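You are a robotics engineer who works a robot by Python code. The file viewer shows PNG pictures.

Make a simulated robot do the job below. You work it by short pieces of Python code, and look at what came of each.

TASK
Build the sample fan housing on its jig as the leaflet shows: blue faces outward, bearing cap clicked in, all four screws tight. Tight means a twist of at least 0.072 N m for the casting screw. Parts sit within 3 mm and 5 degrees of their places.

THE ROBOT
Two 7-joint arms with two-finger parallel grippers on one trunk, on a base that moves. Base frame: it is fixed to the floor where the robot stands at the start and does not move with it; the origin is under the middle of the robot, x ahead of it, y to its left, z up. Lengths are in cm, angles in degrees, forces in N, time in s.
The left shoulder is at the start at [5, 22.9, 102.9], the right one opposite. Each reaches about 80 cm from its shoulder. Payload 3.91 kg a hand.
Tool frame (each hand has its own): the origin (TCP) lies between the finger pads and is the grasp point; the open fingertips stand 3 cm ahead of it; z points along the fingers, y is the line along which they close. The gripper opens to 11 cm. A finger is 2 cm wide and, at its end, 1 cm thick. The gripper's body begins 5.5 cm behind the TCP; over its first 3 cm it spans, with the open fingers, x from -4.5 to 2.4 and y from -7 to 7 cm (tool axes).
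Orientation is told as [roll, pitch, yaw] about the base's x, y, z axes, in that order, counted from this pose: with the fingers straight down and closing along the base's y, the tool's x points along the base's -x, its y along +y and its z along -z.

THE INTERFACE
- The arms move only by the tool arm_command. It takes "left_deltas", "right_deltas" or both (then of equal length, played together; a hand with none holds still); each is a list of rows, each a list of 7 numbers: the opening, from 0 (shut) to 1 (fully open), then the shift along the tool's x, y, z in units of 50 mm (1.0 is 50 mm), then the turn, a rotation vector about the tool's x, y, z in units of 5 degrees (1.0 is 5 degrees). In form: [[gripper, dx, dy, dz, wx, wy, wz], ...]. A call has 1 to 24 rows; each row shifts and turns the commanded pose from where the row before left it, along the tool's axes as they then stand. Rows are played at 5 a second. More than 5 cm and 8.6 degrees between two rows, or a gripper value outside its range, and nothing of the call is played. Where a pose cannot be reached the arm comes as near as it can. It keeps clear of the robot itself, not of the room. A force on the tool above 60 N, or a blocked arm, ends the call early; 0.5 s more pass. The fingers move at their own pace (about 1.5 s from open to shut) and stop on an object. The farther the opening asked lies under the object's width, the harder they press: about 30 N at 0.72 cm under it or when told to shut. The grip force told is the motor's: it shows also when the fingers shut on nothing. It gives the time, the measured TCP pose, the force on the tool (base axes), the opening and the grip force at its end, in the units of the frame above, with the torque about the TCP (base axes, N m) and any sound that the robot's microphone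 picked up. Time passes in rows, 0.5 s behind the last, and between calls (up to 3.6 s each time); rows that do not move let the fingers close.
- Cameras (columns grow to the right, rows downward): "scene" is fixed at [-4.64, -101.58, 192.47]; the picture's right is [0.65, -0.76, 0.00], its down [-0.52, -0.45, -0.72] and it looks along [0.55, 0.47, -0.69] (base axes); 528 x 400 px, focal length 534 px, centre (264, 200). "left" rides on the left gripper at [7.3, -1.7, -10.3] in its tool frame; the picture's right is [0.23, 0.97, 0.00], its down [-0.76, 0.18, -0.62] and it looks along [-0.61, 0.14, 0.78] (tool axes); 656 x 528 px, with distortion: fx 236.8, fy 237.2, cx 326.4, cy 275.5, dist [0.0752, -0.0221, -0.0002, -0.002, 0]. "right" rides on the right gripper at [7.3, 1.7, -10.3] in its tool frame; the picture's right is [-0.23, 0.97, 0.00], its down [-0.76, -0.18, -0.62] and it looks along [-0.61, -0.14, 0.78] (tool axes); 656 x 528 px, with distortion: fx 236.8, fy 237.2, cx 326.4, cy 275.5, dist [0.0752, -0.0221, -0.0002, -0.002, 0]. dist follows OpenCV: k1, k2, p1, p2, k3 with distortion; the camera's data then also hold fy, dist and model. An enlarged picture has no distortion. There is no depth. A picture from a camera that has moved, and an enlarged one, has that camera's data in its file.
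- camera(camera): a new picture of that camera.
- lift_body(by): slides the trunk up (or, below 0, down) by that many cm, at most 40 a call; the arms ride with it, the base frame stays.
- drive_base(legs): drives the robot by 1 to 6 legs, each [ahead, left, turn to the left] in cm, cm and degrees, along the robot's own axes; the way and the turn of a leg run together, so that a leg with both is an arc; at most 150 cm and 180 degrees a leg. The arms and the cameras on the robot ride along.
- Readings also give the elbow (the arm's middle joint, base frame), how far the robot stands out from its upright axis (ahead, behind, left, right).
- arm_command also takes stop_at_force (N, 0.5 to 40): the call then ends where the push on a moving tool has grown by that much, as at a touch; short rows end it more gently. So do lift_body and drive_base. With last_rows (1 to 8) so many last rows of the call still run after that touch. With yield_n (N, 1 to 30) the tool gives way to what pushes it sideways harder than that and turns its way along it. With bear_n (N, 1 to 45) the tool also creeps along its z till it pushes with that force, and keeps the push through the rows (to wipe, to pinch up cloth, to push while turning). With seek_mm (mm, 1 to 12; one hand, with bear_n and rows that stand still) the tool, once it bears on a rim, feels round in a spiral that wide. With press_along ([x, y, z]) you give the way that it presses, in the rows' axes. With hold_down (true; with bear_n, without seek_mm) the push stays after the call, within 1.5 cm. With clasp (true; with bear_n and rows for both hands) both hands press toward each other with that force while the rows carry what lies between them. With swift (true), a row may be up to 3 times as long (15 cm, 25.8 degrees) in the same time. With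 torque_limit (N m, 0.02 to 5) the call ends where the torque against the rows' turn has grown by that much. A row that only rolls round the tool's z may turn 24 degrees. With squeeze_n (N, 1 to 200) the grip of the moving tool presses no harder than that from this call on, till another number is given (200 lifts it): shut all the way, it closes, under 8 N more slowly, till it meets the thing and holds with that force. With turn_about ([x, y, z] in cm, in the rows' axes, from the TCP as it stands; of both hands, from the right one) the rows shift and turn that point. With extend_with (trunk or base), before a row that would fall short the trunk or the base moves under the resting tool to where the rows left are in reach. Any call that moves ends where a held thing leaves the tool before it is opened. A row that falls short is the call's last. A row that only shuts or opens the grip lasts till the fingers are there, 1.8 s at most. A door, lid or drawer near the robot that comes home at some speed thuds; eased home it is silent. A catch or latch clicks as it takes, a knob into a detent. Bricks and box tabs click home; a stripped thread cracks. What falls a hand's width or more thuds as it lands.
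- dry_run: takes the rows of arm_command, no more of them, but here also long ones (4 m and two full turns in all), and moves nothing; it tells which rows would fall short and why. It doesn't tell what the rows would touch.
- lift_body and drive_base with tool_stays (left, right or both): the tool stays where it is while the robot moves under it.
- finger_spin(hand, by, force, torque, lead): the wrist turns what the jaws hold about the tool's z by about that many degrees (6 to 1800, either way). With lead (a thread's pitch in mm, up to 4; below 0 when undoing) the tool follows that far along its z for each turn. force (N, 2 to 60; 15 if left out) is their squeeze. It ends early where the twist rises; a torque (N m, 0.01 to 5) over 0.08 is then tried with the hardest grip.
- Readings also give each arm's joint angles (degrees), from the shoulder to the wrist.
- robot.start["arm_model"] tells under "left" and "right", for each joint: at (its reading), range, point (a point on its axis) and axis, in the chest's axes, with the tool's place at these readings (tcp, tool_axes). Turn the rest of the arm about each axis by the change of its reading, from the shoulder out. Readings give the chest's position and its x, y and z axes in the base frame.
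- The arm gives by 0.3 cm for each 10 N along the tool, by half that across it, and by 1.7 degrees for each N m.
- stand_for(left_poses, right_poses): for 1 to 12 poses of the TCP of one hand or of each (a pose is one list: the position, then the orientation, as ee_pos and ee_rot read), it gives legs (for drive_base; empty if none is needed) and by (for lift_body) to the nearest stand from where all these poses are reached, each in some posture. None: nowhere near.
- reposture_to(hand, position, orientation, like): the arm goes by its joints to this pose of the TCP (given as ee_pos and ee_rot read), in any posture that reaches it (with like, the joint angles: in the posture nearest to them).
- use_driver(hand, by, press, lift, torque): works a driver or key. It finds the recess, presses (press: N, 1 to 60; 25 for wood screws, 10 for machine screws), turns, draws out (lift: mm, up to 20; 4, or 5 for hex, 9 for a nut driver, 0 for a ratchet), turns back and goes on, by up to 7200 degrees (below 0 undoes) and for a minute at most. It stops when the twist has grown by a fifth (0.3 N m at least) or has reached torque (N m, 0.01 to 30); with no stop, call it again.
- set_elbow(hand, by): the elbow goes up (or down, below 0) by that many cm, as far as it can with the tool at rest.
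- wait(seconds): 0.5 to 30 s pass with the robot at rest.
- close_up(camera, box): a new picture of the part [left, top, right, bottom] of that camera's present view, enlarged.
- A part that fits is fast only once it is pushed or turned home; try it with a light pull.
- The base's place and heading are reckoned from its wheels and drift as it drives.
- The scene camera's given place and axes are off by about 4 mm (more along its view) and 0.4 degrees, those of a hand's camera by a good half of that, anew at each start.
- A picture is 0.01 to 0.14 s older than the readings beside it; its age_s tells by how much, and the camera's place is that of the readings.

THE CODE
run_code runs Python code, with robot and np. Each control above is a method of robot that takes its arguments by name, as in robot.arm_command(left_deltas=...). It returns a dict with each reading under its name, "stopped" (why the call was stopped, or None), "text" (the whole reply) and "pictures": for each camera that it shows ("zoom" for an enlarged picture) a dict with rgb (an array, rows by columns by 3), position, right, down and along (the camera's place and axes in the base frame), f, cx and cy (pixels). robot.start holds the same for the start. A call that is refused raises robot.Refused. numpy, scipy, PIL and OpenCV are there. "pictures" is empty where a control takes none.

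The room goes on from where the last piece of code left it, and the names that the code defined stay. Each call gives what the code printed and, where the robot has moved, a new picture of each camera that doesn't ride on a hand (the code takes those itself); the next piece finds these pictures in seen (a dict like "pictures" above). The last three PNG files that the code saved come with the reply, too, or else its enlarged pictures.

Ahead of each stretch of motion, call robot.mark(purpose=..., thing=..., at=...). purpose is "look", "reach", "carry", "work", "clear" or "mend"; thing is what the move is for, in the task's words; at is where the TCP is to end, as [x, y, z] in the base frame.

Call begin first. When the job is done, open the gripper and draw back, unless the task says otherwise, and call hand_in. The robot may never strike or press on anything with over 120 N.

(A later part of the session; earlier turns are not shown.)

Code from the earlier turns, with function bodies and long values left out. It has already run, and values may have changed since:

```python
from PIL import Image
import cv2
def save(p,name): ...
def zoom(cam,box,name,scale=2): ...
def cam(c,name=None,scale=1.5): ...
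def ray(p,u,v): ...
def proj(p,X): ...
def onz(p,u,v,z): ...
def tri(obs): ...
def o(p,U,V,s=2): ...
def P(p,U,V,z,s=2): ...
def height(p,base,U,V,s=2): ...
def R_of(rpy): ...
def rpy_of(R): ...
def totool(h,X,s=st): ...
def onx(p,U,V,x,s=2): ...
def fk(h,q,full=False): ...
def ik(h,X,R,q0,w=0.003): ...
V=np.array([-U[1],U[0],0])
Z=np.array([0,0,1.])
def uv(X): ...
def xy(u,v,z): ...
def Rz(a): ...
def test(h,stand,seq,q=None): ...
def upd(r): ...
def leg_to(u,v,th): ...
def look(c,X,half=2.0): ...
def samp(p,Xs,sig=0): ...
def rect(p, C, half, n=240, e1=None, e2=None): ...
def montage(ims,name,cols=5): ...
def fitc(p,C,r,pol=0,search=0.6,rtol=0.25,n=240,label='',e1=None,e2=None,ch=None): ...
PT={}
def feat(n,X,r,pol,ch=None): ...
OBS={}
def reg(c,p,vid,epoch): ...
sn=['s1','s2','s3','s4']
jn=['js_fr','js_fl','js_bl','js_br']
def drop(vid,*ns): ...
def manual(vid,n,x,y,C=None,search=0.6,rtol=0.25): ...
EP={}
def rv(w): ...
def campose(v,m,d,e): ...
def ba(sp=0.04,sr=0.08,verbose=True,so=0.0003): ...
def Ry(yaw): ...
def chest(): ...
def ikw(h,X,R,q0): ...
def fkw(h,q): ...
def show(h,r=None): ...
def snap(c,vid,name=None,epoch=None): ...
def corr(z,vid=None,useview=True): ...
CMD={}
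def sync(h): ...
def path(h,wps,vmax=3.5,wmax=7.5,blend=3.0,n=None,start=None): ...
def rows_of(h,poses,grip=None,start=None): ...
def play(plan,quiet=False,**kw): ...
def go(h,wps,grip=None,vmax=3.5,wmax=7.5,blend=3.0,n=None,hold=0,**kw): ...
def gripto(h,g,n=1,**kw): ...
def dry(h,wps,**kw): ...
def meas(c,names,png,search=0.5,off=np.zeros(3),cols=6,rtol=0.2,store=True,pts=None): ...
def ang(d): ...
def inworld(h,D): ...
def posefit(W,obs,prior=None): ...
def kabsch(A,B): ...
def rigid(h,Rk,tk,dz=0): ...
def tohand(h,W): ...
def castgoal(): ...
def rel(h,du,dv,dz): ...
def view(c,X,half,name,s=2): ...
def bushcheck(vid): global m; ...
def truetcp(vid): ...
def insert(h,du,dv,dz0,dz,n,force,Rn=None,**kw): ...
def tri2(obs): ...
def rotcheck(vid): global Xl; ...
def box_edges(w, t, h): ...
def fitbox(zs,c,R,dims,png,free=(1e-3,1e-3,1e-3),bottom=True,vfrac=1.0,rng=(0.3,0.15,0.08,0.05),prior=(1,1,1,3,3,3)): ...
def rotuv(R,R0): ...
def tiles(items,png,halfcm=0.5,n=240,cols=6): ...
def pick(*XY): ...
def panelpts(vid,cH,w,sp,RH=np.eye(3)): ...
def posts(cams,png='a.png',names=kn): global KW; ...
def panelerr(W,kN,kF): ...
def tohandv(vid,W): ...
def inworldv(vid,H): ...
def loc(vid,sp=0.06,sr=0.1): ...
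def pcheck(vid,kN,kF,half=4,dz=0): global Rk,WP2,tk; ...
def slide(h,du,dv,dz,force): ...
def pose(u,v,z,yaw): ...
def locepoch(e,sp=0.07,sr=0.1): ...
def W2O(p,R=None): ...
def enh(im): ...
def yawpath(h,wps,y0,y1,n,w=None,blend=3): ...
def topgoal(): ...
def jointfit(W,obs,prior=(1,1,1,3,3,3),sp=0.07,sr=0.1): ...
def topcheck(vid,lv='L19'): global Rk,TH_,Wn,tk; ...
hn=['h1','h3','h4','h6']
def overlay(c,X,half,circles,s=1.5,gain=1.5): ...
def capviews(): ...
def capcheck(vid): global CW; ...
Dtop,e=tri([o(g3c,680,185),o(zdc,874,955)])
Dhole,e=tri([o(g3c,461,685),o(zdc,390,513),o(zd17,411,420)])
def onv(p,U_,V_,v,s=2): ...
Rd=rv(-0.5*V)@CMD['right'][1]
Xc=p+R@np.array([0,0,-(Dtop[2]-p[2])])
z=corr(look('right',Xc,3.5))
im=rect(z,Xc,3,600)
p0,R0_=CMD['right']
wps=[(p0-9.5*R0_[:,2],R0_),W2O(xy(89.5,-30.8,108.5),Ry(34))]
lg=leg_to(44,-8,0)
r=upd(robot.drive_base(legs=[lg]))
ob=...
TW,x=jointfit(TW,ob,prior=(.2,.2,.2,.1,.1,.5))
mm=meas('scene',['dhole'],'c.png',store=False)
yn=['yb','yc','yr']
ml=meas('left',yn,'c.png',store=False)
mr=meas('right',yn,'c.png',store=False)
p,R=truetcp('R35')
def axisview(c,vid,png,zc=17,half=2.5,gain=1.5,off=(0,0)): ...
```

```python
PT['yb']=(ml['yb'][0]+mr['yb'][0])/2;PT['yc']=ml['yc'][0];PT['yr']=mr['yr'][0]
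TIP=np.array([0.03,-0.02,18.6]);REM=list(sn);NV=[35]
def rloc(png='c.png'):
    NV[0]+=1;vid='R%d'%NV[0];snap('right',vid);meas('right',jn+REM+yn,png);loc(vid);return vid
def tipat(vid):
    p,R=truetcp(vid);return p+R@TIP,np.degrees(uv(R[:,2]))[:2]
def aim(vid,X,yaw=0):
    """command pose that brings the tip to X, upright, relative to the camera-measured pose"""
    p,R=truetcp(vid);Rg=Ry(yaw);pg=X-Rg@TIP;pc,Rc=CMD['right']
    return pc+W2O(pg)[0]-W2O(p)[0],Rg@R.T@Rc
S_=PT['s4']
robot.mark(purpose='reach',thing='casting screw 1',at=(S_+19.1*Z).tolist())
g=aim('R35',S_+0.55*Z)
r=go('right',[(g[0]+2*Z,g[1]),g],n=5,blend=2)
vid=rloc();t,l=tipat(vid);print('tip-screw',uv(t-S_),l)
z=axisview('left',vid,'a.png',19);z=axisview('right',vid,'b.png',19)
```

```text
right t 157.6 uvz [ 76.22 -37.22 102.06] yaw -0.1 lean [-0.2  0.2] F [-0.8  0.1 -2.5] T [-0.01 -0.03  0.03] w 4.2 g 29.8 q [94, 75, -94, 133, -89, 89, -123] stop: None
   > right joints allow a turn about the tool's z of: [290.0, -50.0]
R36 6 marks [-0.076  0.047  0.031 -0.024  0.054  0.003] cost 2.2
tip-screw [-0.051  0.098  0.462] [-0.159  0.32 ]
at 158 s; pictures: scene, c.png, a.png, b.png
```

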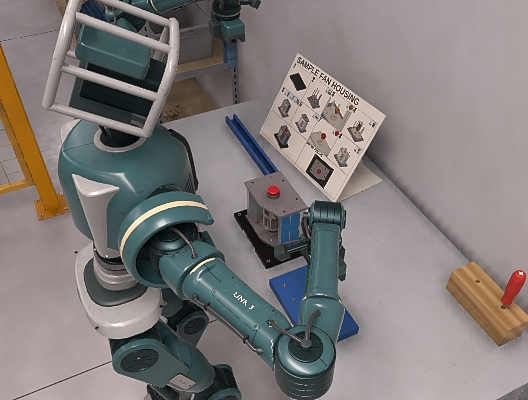

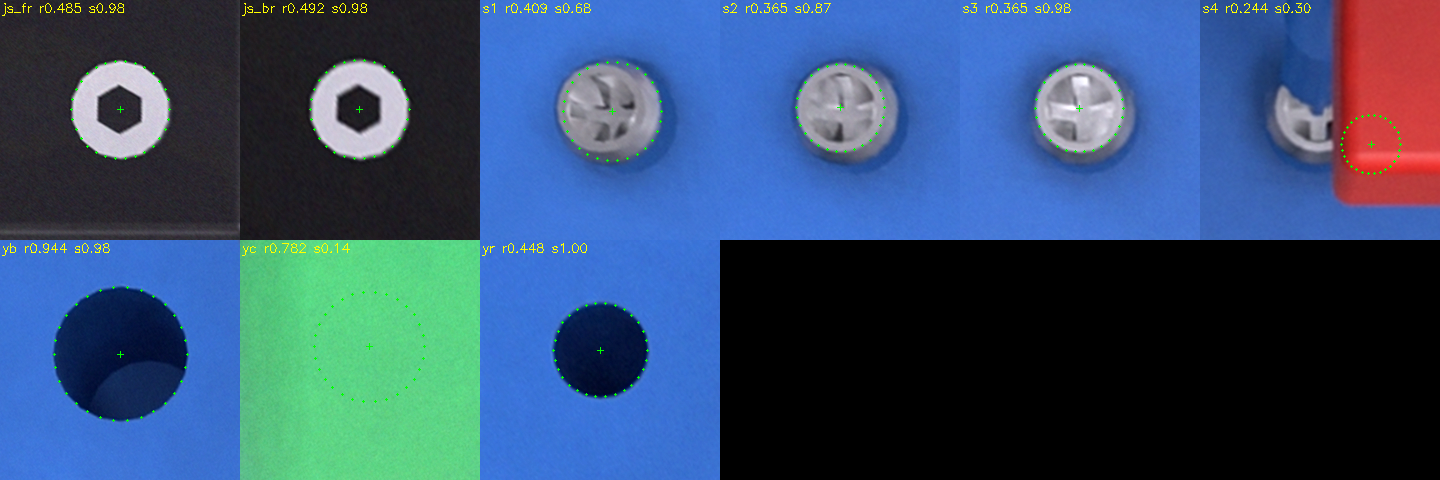

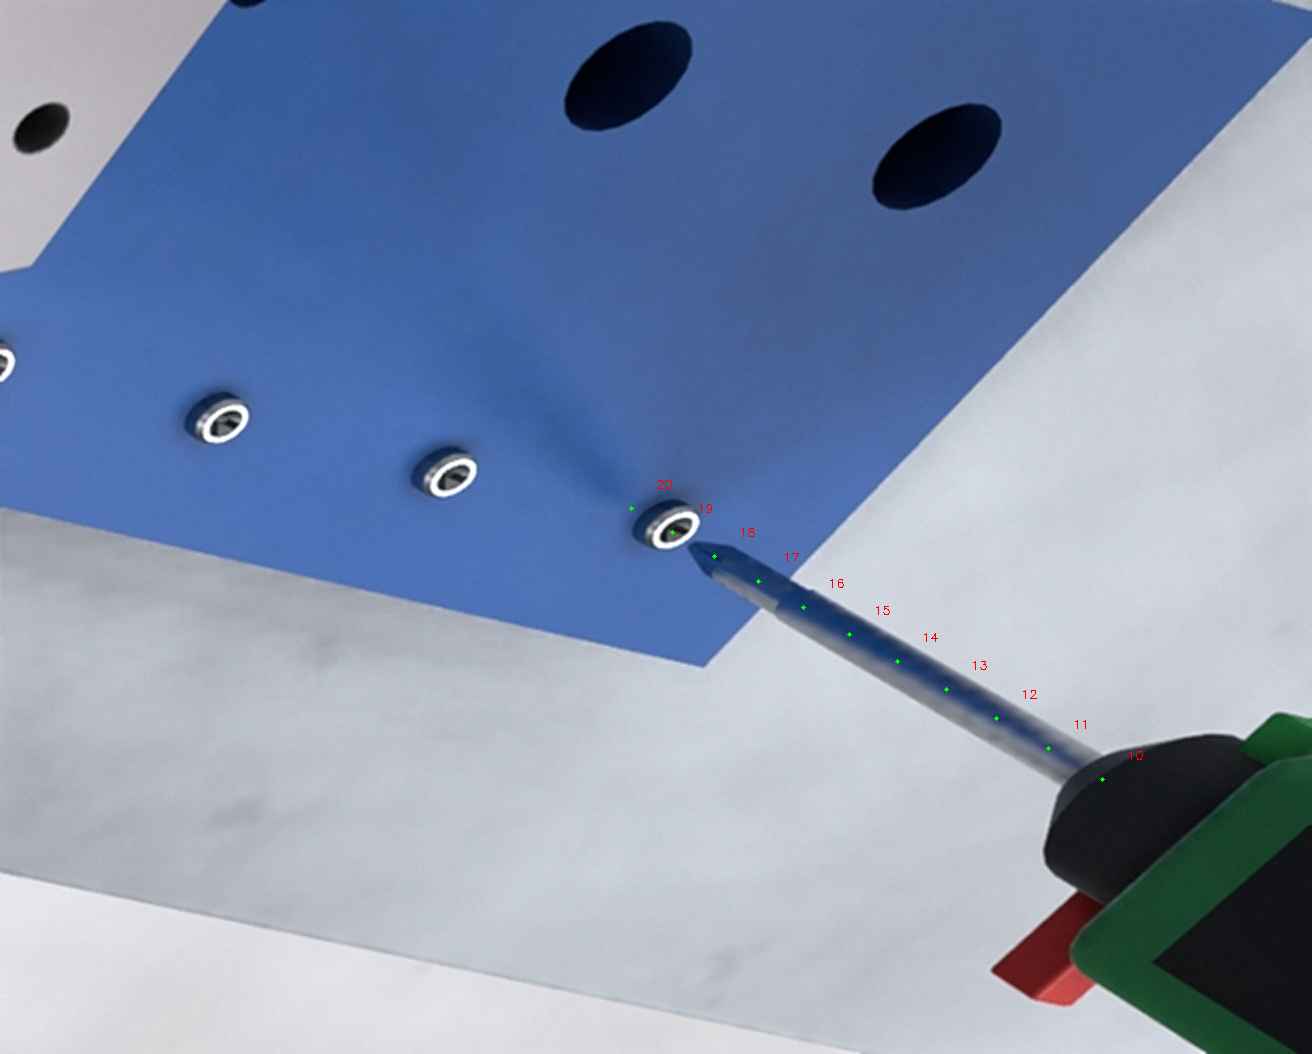

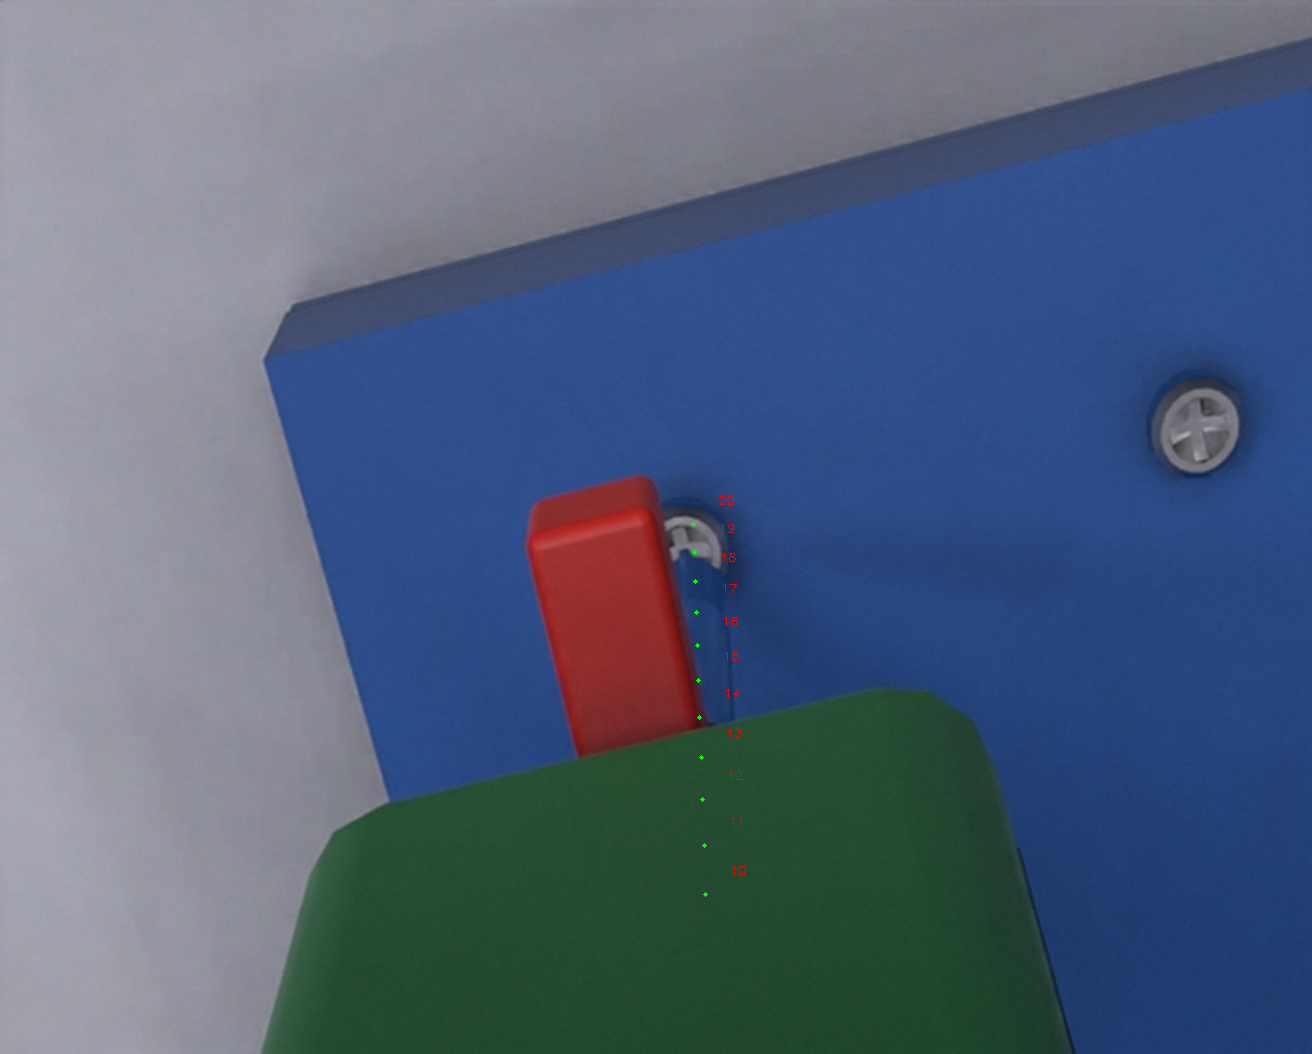

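```python
TIP=np.array([0.04,-0.04,18.6])
robot.mark(purpose='work',thing='casting screw 1',at=(S_+20.3*Z).tolist())
r=upd(robot.use_driver(hand='right',by=360,press=5,lift=20));sync('right');show('right')
REM.remove('s4')
vid=rloc();t,l=tipat(vid);print('tip-screw',uv(t-S_),l)
z=axisview('left',vid,'a.png',19);z=axisview('right',vid,'b.png',19);z=axisview('scene',vid,'c.png',19)
```

```text
right t 250.9 uvz [ 76.01 -37.25 101.44] yaw -65.8 lean [ 0.08 -0.18] F [-0.4 -0.1 -4.4] T [ 0.01 -0.03 -0.03] w 4.2 g 29.6 q [85, 75, -86, 133, -91, 91, -57] stop: the bit has found no recess
   > turned: 0.0
   > stopped: the bit has found no recess
R37 4 marks [-0.049 -0.003 -0.018 -0.011  0.056  0.005] cost 1.9
tip-screw [-0.094 -0.134 -0.165] [ 0.135 -0.043]
at 251 s; pictures: scene, a.png, b.png, c.png
```

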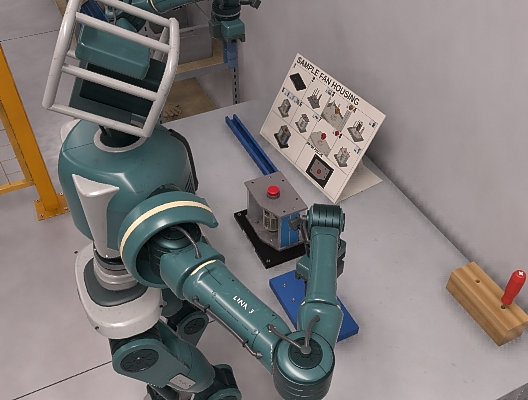

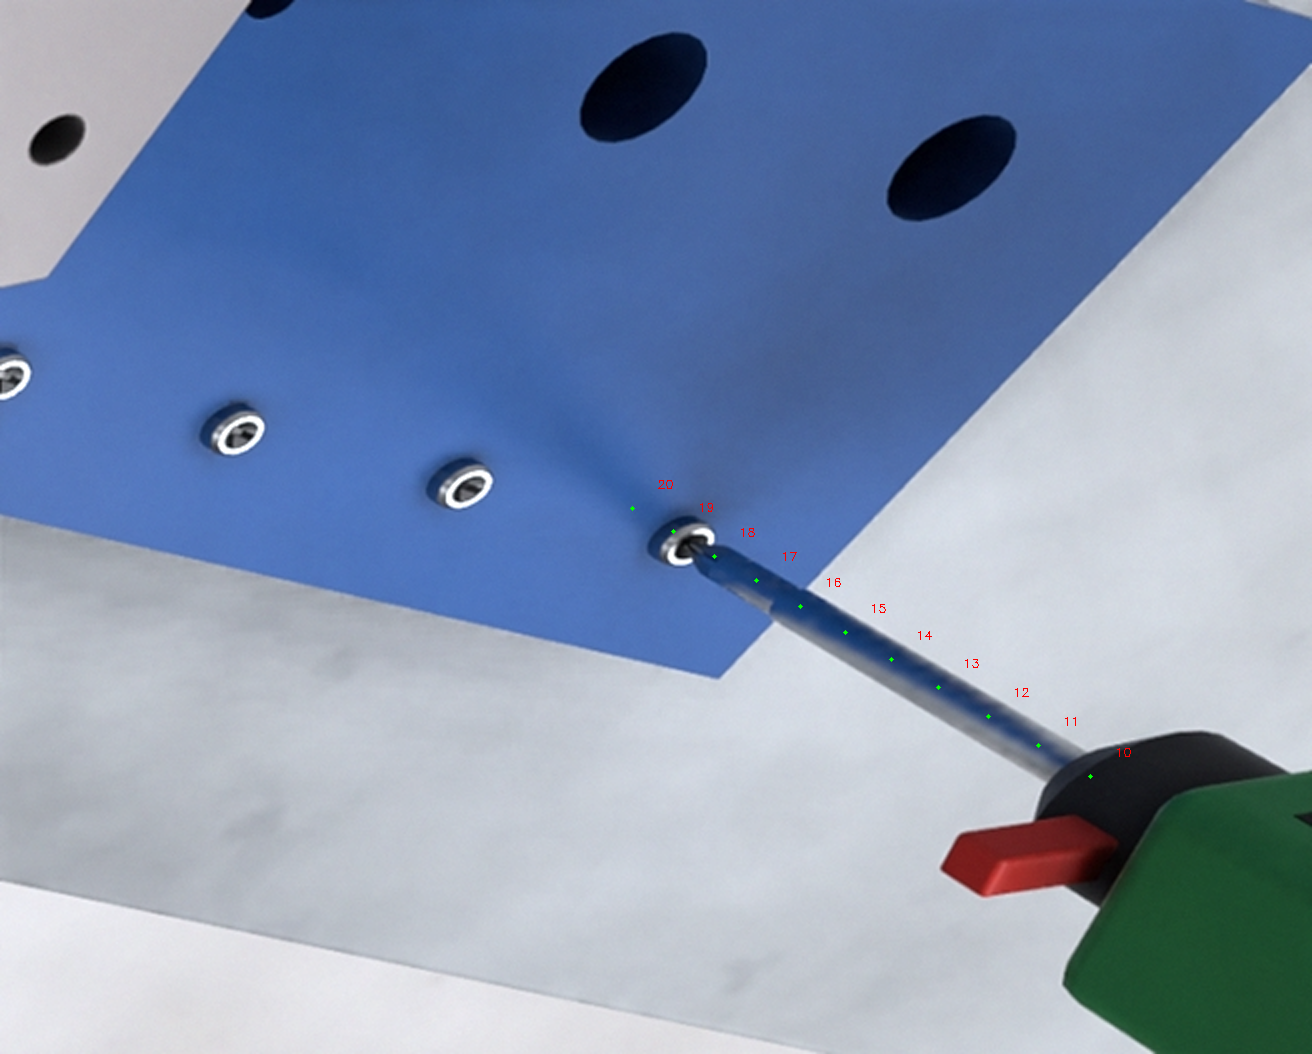

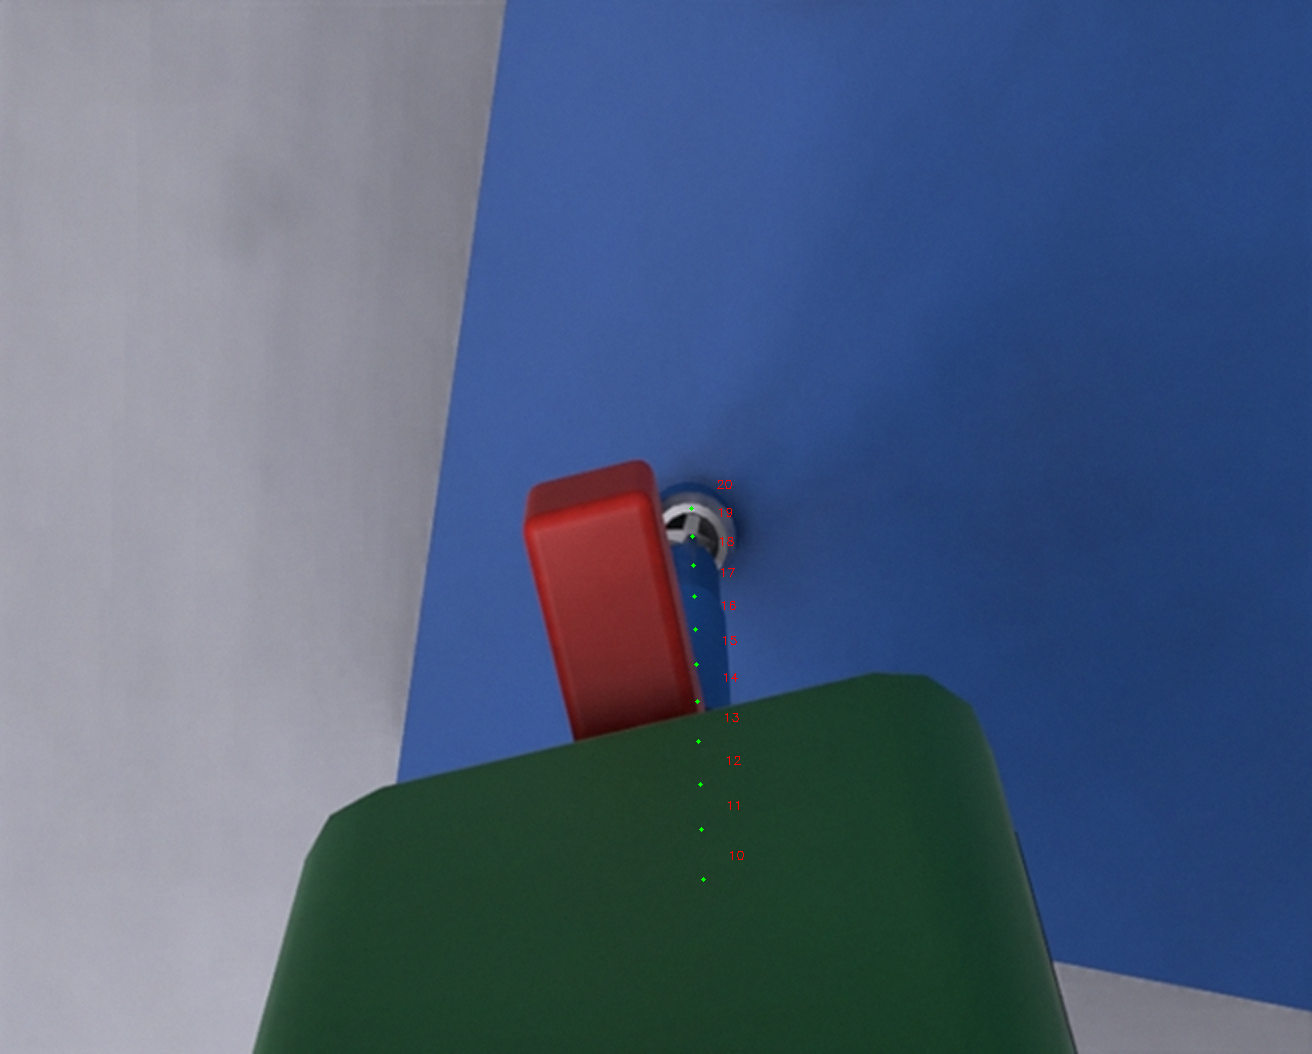

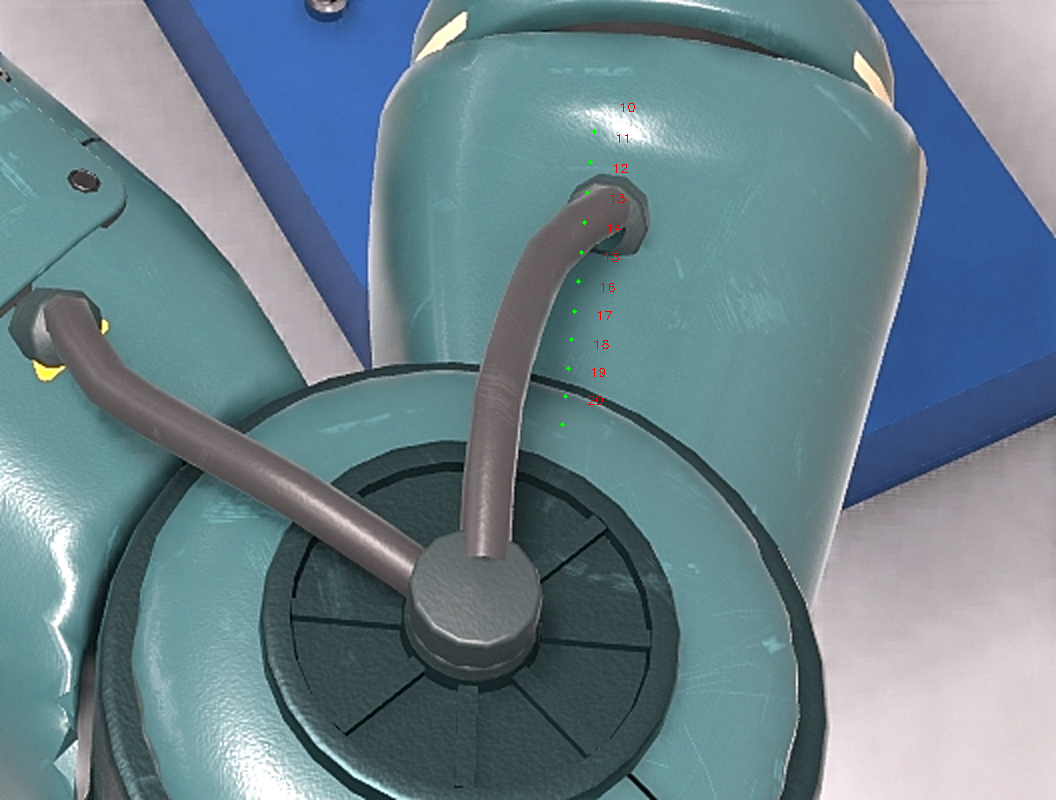

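```python
print(r['text'][-900:])
robot.mark(purpose='mend',thing='casting screw 1',at=(S_+18.4*Z).tolist())
g=aim(vid,S_+0.25*Z,-90)
r=go('right',[g],n=5,stop_at_force=4)
vid=rloc();t,l=tipat(vid);print('tip-screw',uv(t-S_),l)
def tipviews(vid,X=None,png='a.png',halfcm=1.5):
    X=tipat(vid)[0] if X is None else X
    tiles([(c,'',X) for c in('left','right','scene')],png,halfcm=halfcm,n=480,cols=3)
tipviews(vid)
```

```text
clock: 250.9
left_ee_pos: [83.89, -12.5, 123.95]
left_ee_rot: [0.1, 0.0, 155.9]
left_force: [-0.2, -0.7, 0.0]
left_ft_torque: [0.01, 0.0, 0.01]
left_width: 2.18
left_grip_force: 0.1
left_joint angles: [132.5, 63.4, -100.6, 104.7, -63.9, 111.3, 44.8]
left_elbow: [72.5, 13.0, 131.17]
right_ee_pos: [54.74, -64.57, 101.44]
right_ee_rot: [0.0, -0.2, -89.4]
right_force: [-0.4, 0.1, -4.4]
right_ft_torque: [0.0, -0.03, -0.03]
right_width: 4.2
right_grip_force: 29.6
right_joint angles: [84.9, 75.0, -85.5, 133.1, -91.3, 90.6, -56.7]
right_elbow: [28.82, -79.66, 120.18]
trunk travel left (down, up): [-42.9, 7.4]
robot x, y, heading: [36.65, -25.81, -24.4]
stands out: [47.8, 29.5, 56.3, 58.5]
chest position: [36.61, -25.7, 120.92]
chest axes: [[0.9116, -0.4111, -0.0002], [0.4111, 0.9116, 0.0001], [0.0001, -0.0002, 1.0]]
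turned: 0.0
stopped: the bit has found no recess
right t 252.4 uvz [ 76.01 -37.03 101.9 ] yaw -90.0 lean [0. 0.] F [-0.2  0.1 -3.4] T [0. 0. 0.] w 4.2 g 29.9 q [84, 75, -84, 133, -90, 92, -32] stop: None
   > right joints allow a turn about the tool's z of: [200.0, -140.0]
R38 4 marks [-0.024 -0.04   0.019 -0.038  0.017  0.144] cost 2.3
tip-screw [-0.087  0.043  0.284] [-0.011 -0.103]
at 252 s; pictures: scene, c.png, a.png
```

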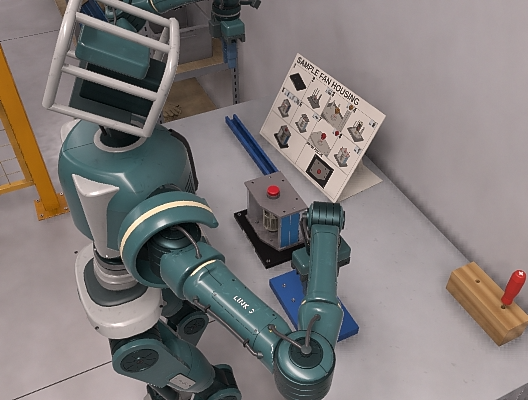

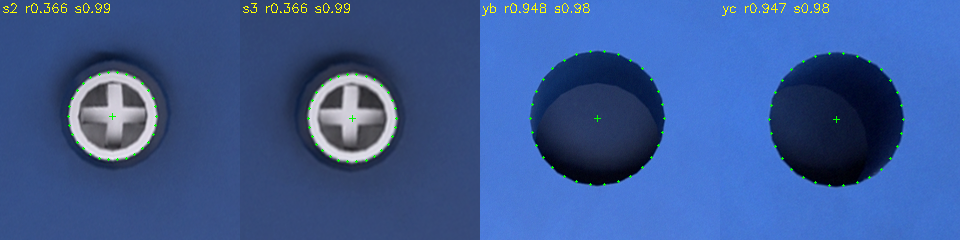

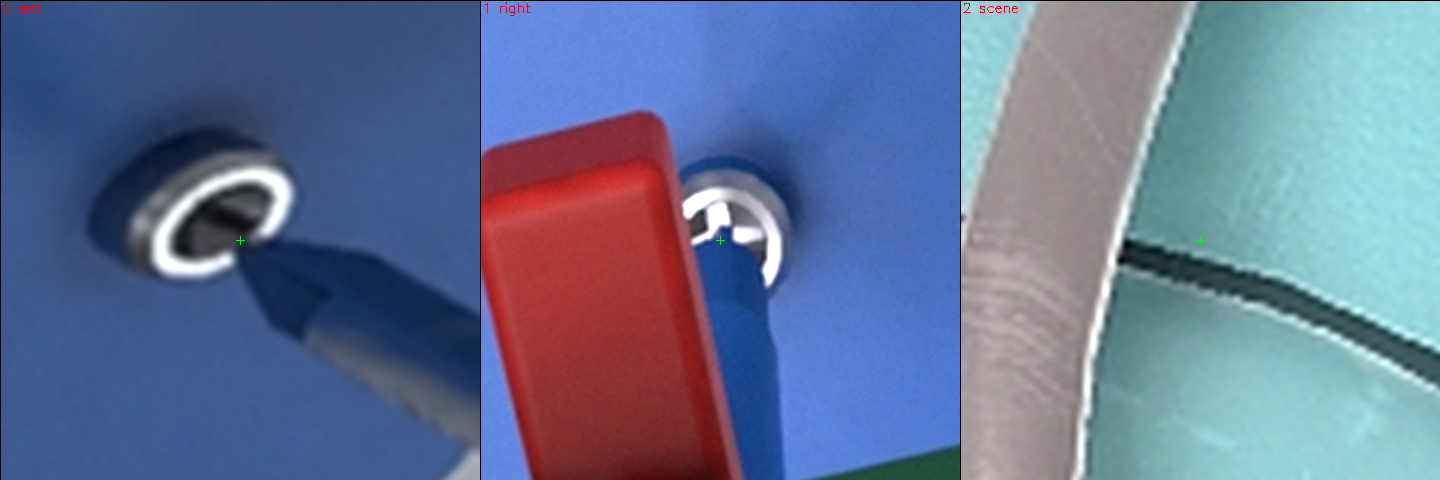

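```python
g=rel('right',0.05,-0.02,-0.3)
r=play({'right':([g]*7,None)},bear_n=5)
vid=rloc();t,l=tipat(vid);print('tip-screw',uv(t-S_),l)
tipviews(vid,S_)
```

```text
right t 254.0 uvz [ 76.17 -37.21 101.37] yaw -90.0 lean [0. 0.] F [-0.1 -0.4  2.5] T [-0.04  0.01 -0.01] w 4.2 g 29.9 q [84, 75, -84, 133, -92, 91, -32] stop: None
   > right_mean force: [-0.04, 0.02, 0.84]
   > right joints allow a turn about the tool's z of: [200.0, -140.0]
R39 4 marks [ 0.019 -0.022 -0.028 -0.039 -0.014 -0.049] cost 0.9
tip-screw [-0.012 -0.024 -0.284] [ 0.057 -0.092]
at 254 s; pictures: scene, c.png, a.png
```

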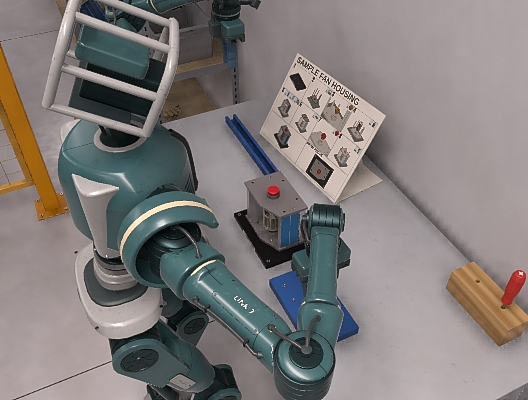

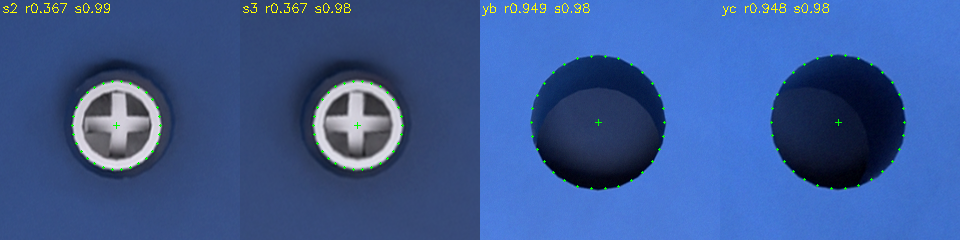

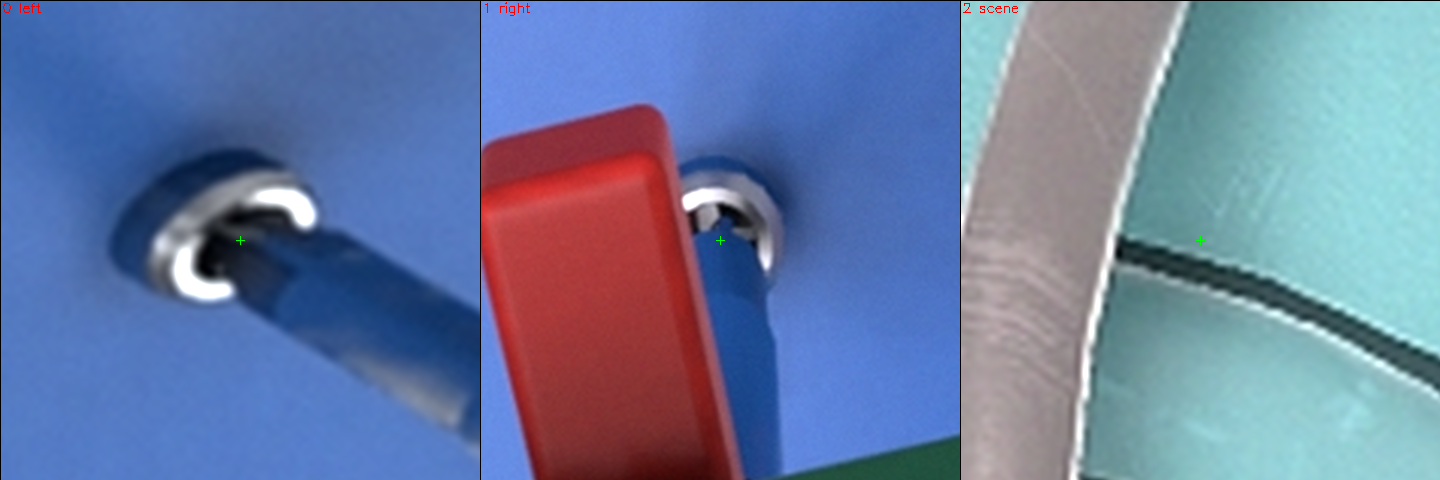

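```python
p0,R0_=CMD['right']
ps=[(p0,Rz(a)@R0_) for a in(0,6,12,18,24,30,36,40,40)]
r=play({'right':(ps,None)},bear_n=5)
vid=rloc();t,l=tipat(vid);print('tip-screw',uv(t-S_),l)
tipviews(vid,S_,halfcm=1.0)
```

```text
right t 256.2 uvz [ 76.22 -37.22 101.24] yaw -50.0 lean [-0.08 -0.06] F [-0.3  1.   0.2] T [-0.    0.01 -0.03] w 4.2 g 29.8 q [82, 74, -83, 133, -92, 91, -72] stop: None
   > right joints allow a turn about the tool's z of: [240.0, -100.0]
R40 5 marks [-0.071 -0.004  0.054  0.003  0.006  0.032] cost 2.1
tip-screw [-0.065 -0.002 -0.368] [-0.041 -0.031]
at 256 s; pictures: scene, c.png, a.png
```

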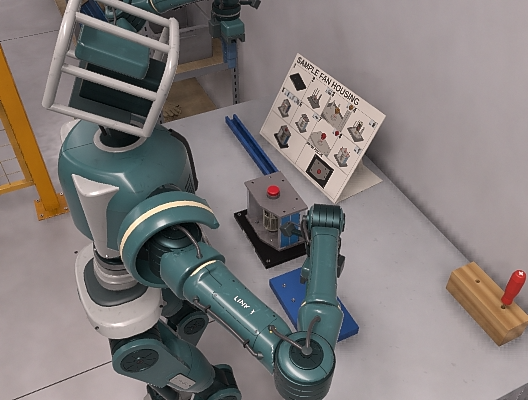

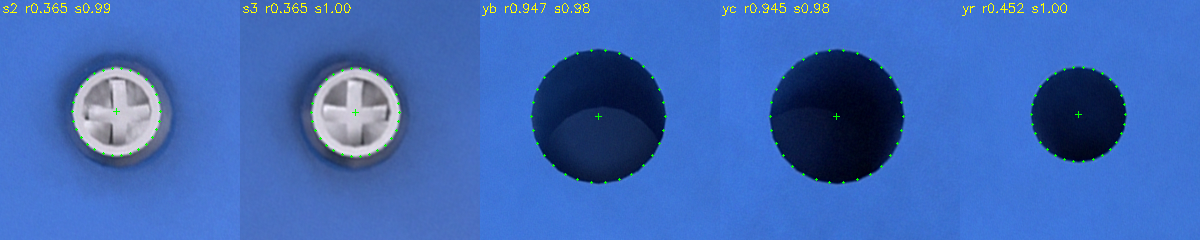

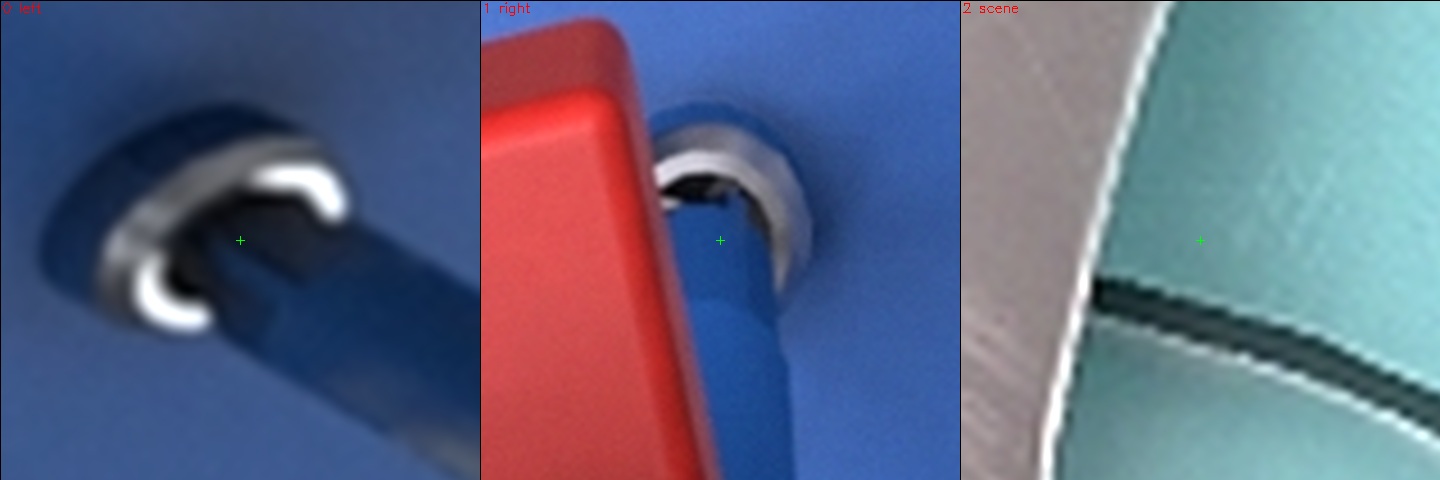

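```python
robot.mark(purpose='carry',thing='casting screw 1',at=(PT['h4']+20.5*Z).tolist())
r=go('right',[rel('right',0,0,3.2)],n=6)
vid=rloc();t,l=tipat(vid);print('tip-screw',uv(t-S_),l)
tipviews(vid,t-0.8*Z,halfcm=2.0)
```

```text
right t 257.8 uvz [ 76.18 -37.15 104.16] yaw -50.1 lean [-0.22 -0.05] F [ 0.5 -0.1 -2.8] T [ 0.   -0.03  0.02] w 4.2 g 30.2 q [85, 74, -80, 133, -87, 95, -72] stop: None
   > right joints allow a turn about the tool's z of: [240.0, -100.0]
R41 5 marks [ 0.032 -0.015  0.007 -0.028 -0.02   0.065] cost 1.8
tip-screw [-0.1    0.014  2.595] [-0.082  0.003]
at 258 s; pictures: scene, c.png, a.png
```

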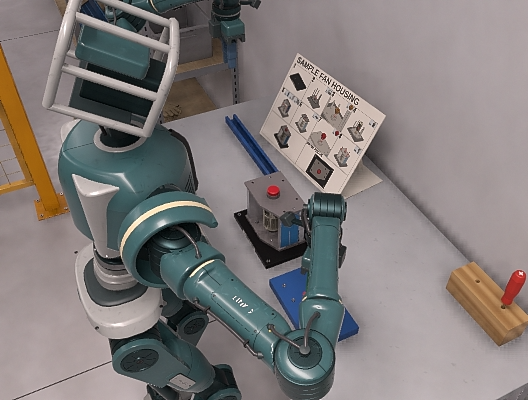

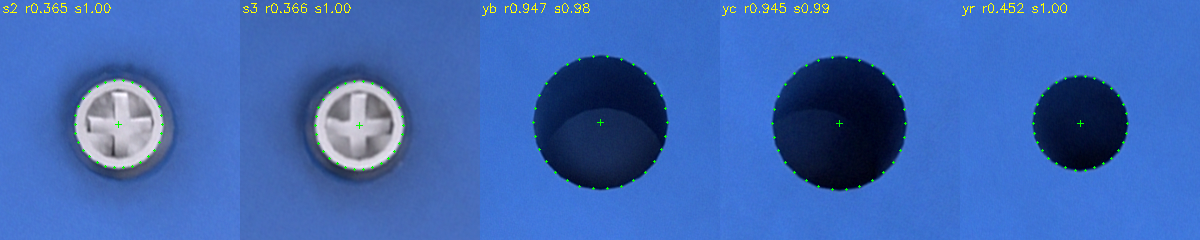

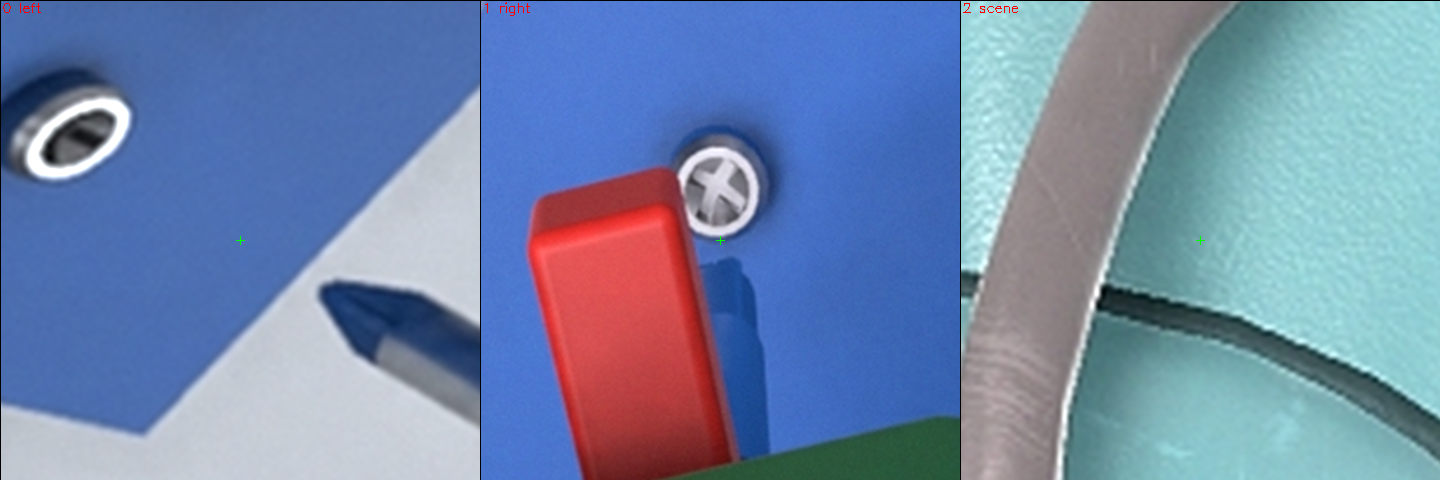

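```python
mm=meas('right',['s4'],'b.png',store=False);print('screw now',uv(mm['s4'][0]-S_),mm['s4'][2:])
robot.mark(purpose='mend',thing='casting screw 1',at=(S_+18.3*Z).tolist())
g=rel('right',0.07,-0.01,-2.6)
r=go('right',[(g[0],Rz(-4)@g[1])],n=4,stop_at_force=4)
r=play({'right':([rel('right',0,0,-0.2)]*7,None)},bear_n=7.5)
vid=rloc();t,l=tipat(vid);print('tip-screw',uv(t-S_),l)
tipviews(vid,S_,halfcm=1.0)
```

```text
screw now [-0.08  -0.049  0.   ] (np.float64(0.7360693948155355), np.float64(0.3664752325691424))
right t 259.3 uvz [ 76.11 -37.1  101.6 ] yaw -53.8 lean [-0.08 -0.06] F [ 0.3 -0.2 -4.3] T [-0.02 -0.02 -0.02] w 4.2 g 30.0 q [82, 74, -82, 133, -91, 92, -69] stop: None
   > right joints allow a turn about the tool's z of: [240.0, -100.0]
right t 260.9 uvz [ 76.2  -37.13 101.25] yaw -53.5 lean [0. 0.] F [-0.4  1.   6.2] T [ 0.1  -0.    0.03] w 4.2 g 30.1 q [81, 74, -82, 133, -92, 91, -69] stop: None
   > right_mean force: [-0.12, 0.1, 4.38]
   > right joints allow a turn about the tool's z of: [240.0, -100.0]
R42 5 marks [0.031 0.107 0.027 0.011 0.04  0.025] cost 4.8
tip-screw [ 0.034  0.124 -0.386] [ 0.028 -0.054]
at 264 s; pictures: scene, b.png, c.png, a.png
```

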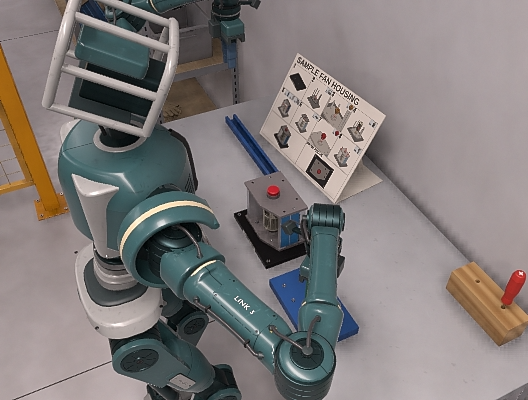

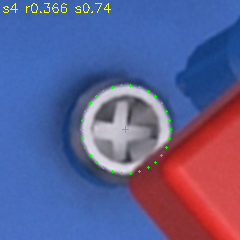

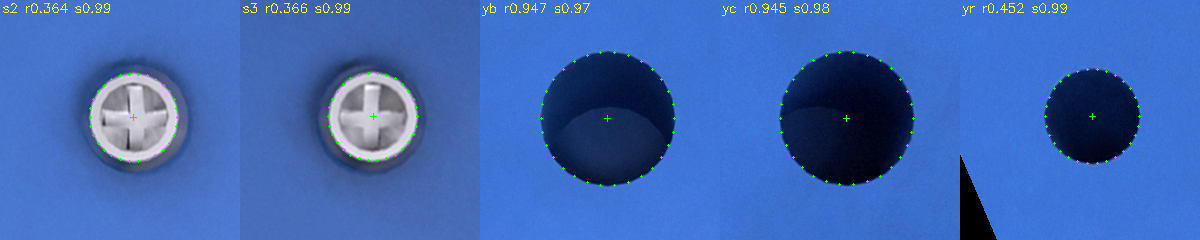

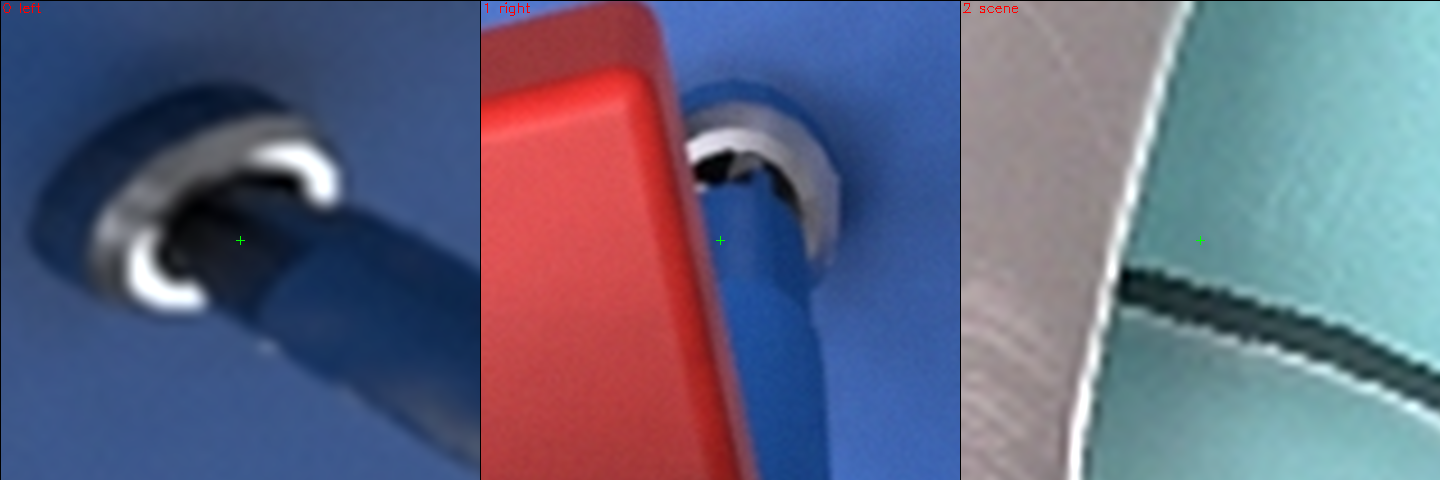

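```python
tipviews(vid,S_,'b.png',halfcm=1.0)
r=go('right',[rel('right',-0.02,-0.06,0.7)],n=4)
vid=rloc();t,l=tipat(vid);print('tip-screw',uv(t-S_),l)
tipviews(vid,S_,halfcm=1.0)
```

```text
right t 269.3 uvz [ 76.18 -37.06 101.59] yaw -53.7 lean [-0.22 -0.04] F [ 0.4 -0.2 -3.4] T [-0.01  0.04  0.02] w 4.2 g 29.8 q [82, 74, -82, 133, -91, 92, -68] stop: None
   > right joints allow a turn about the tool's z of: [240.0, -100.0]
R43 5 marks [ 0.007  0.066 -0.038  0.005  0.032  0.018] cost 2.4
tip-screw [-0.12   0.104 -0.055] [-0.186 -0.032]
at 269 s; pictures: scene, b.png, c.png, a.png
```

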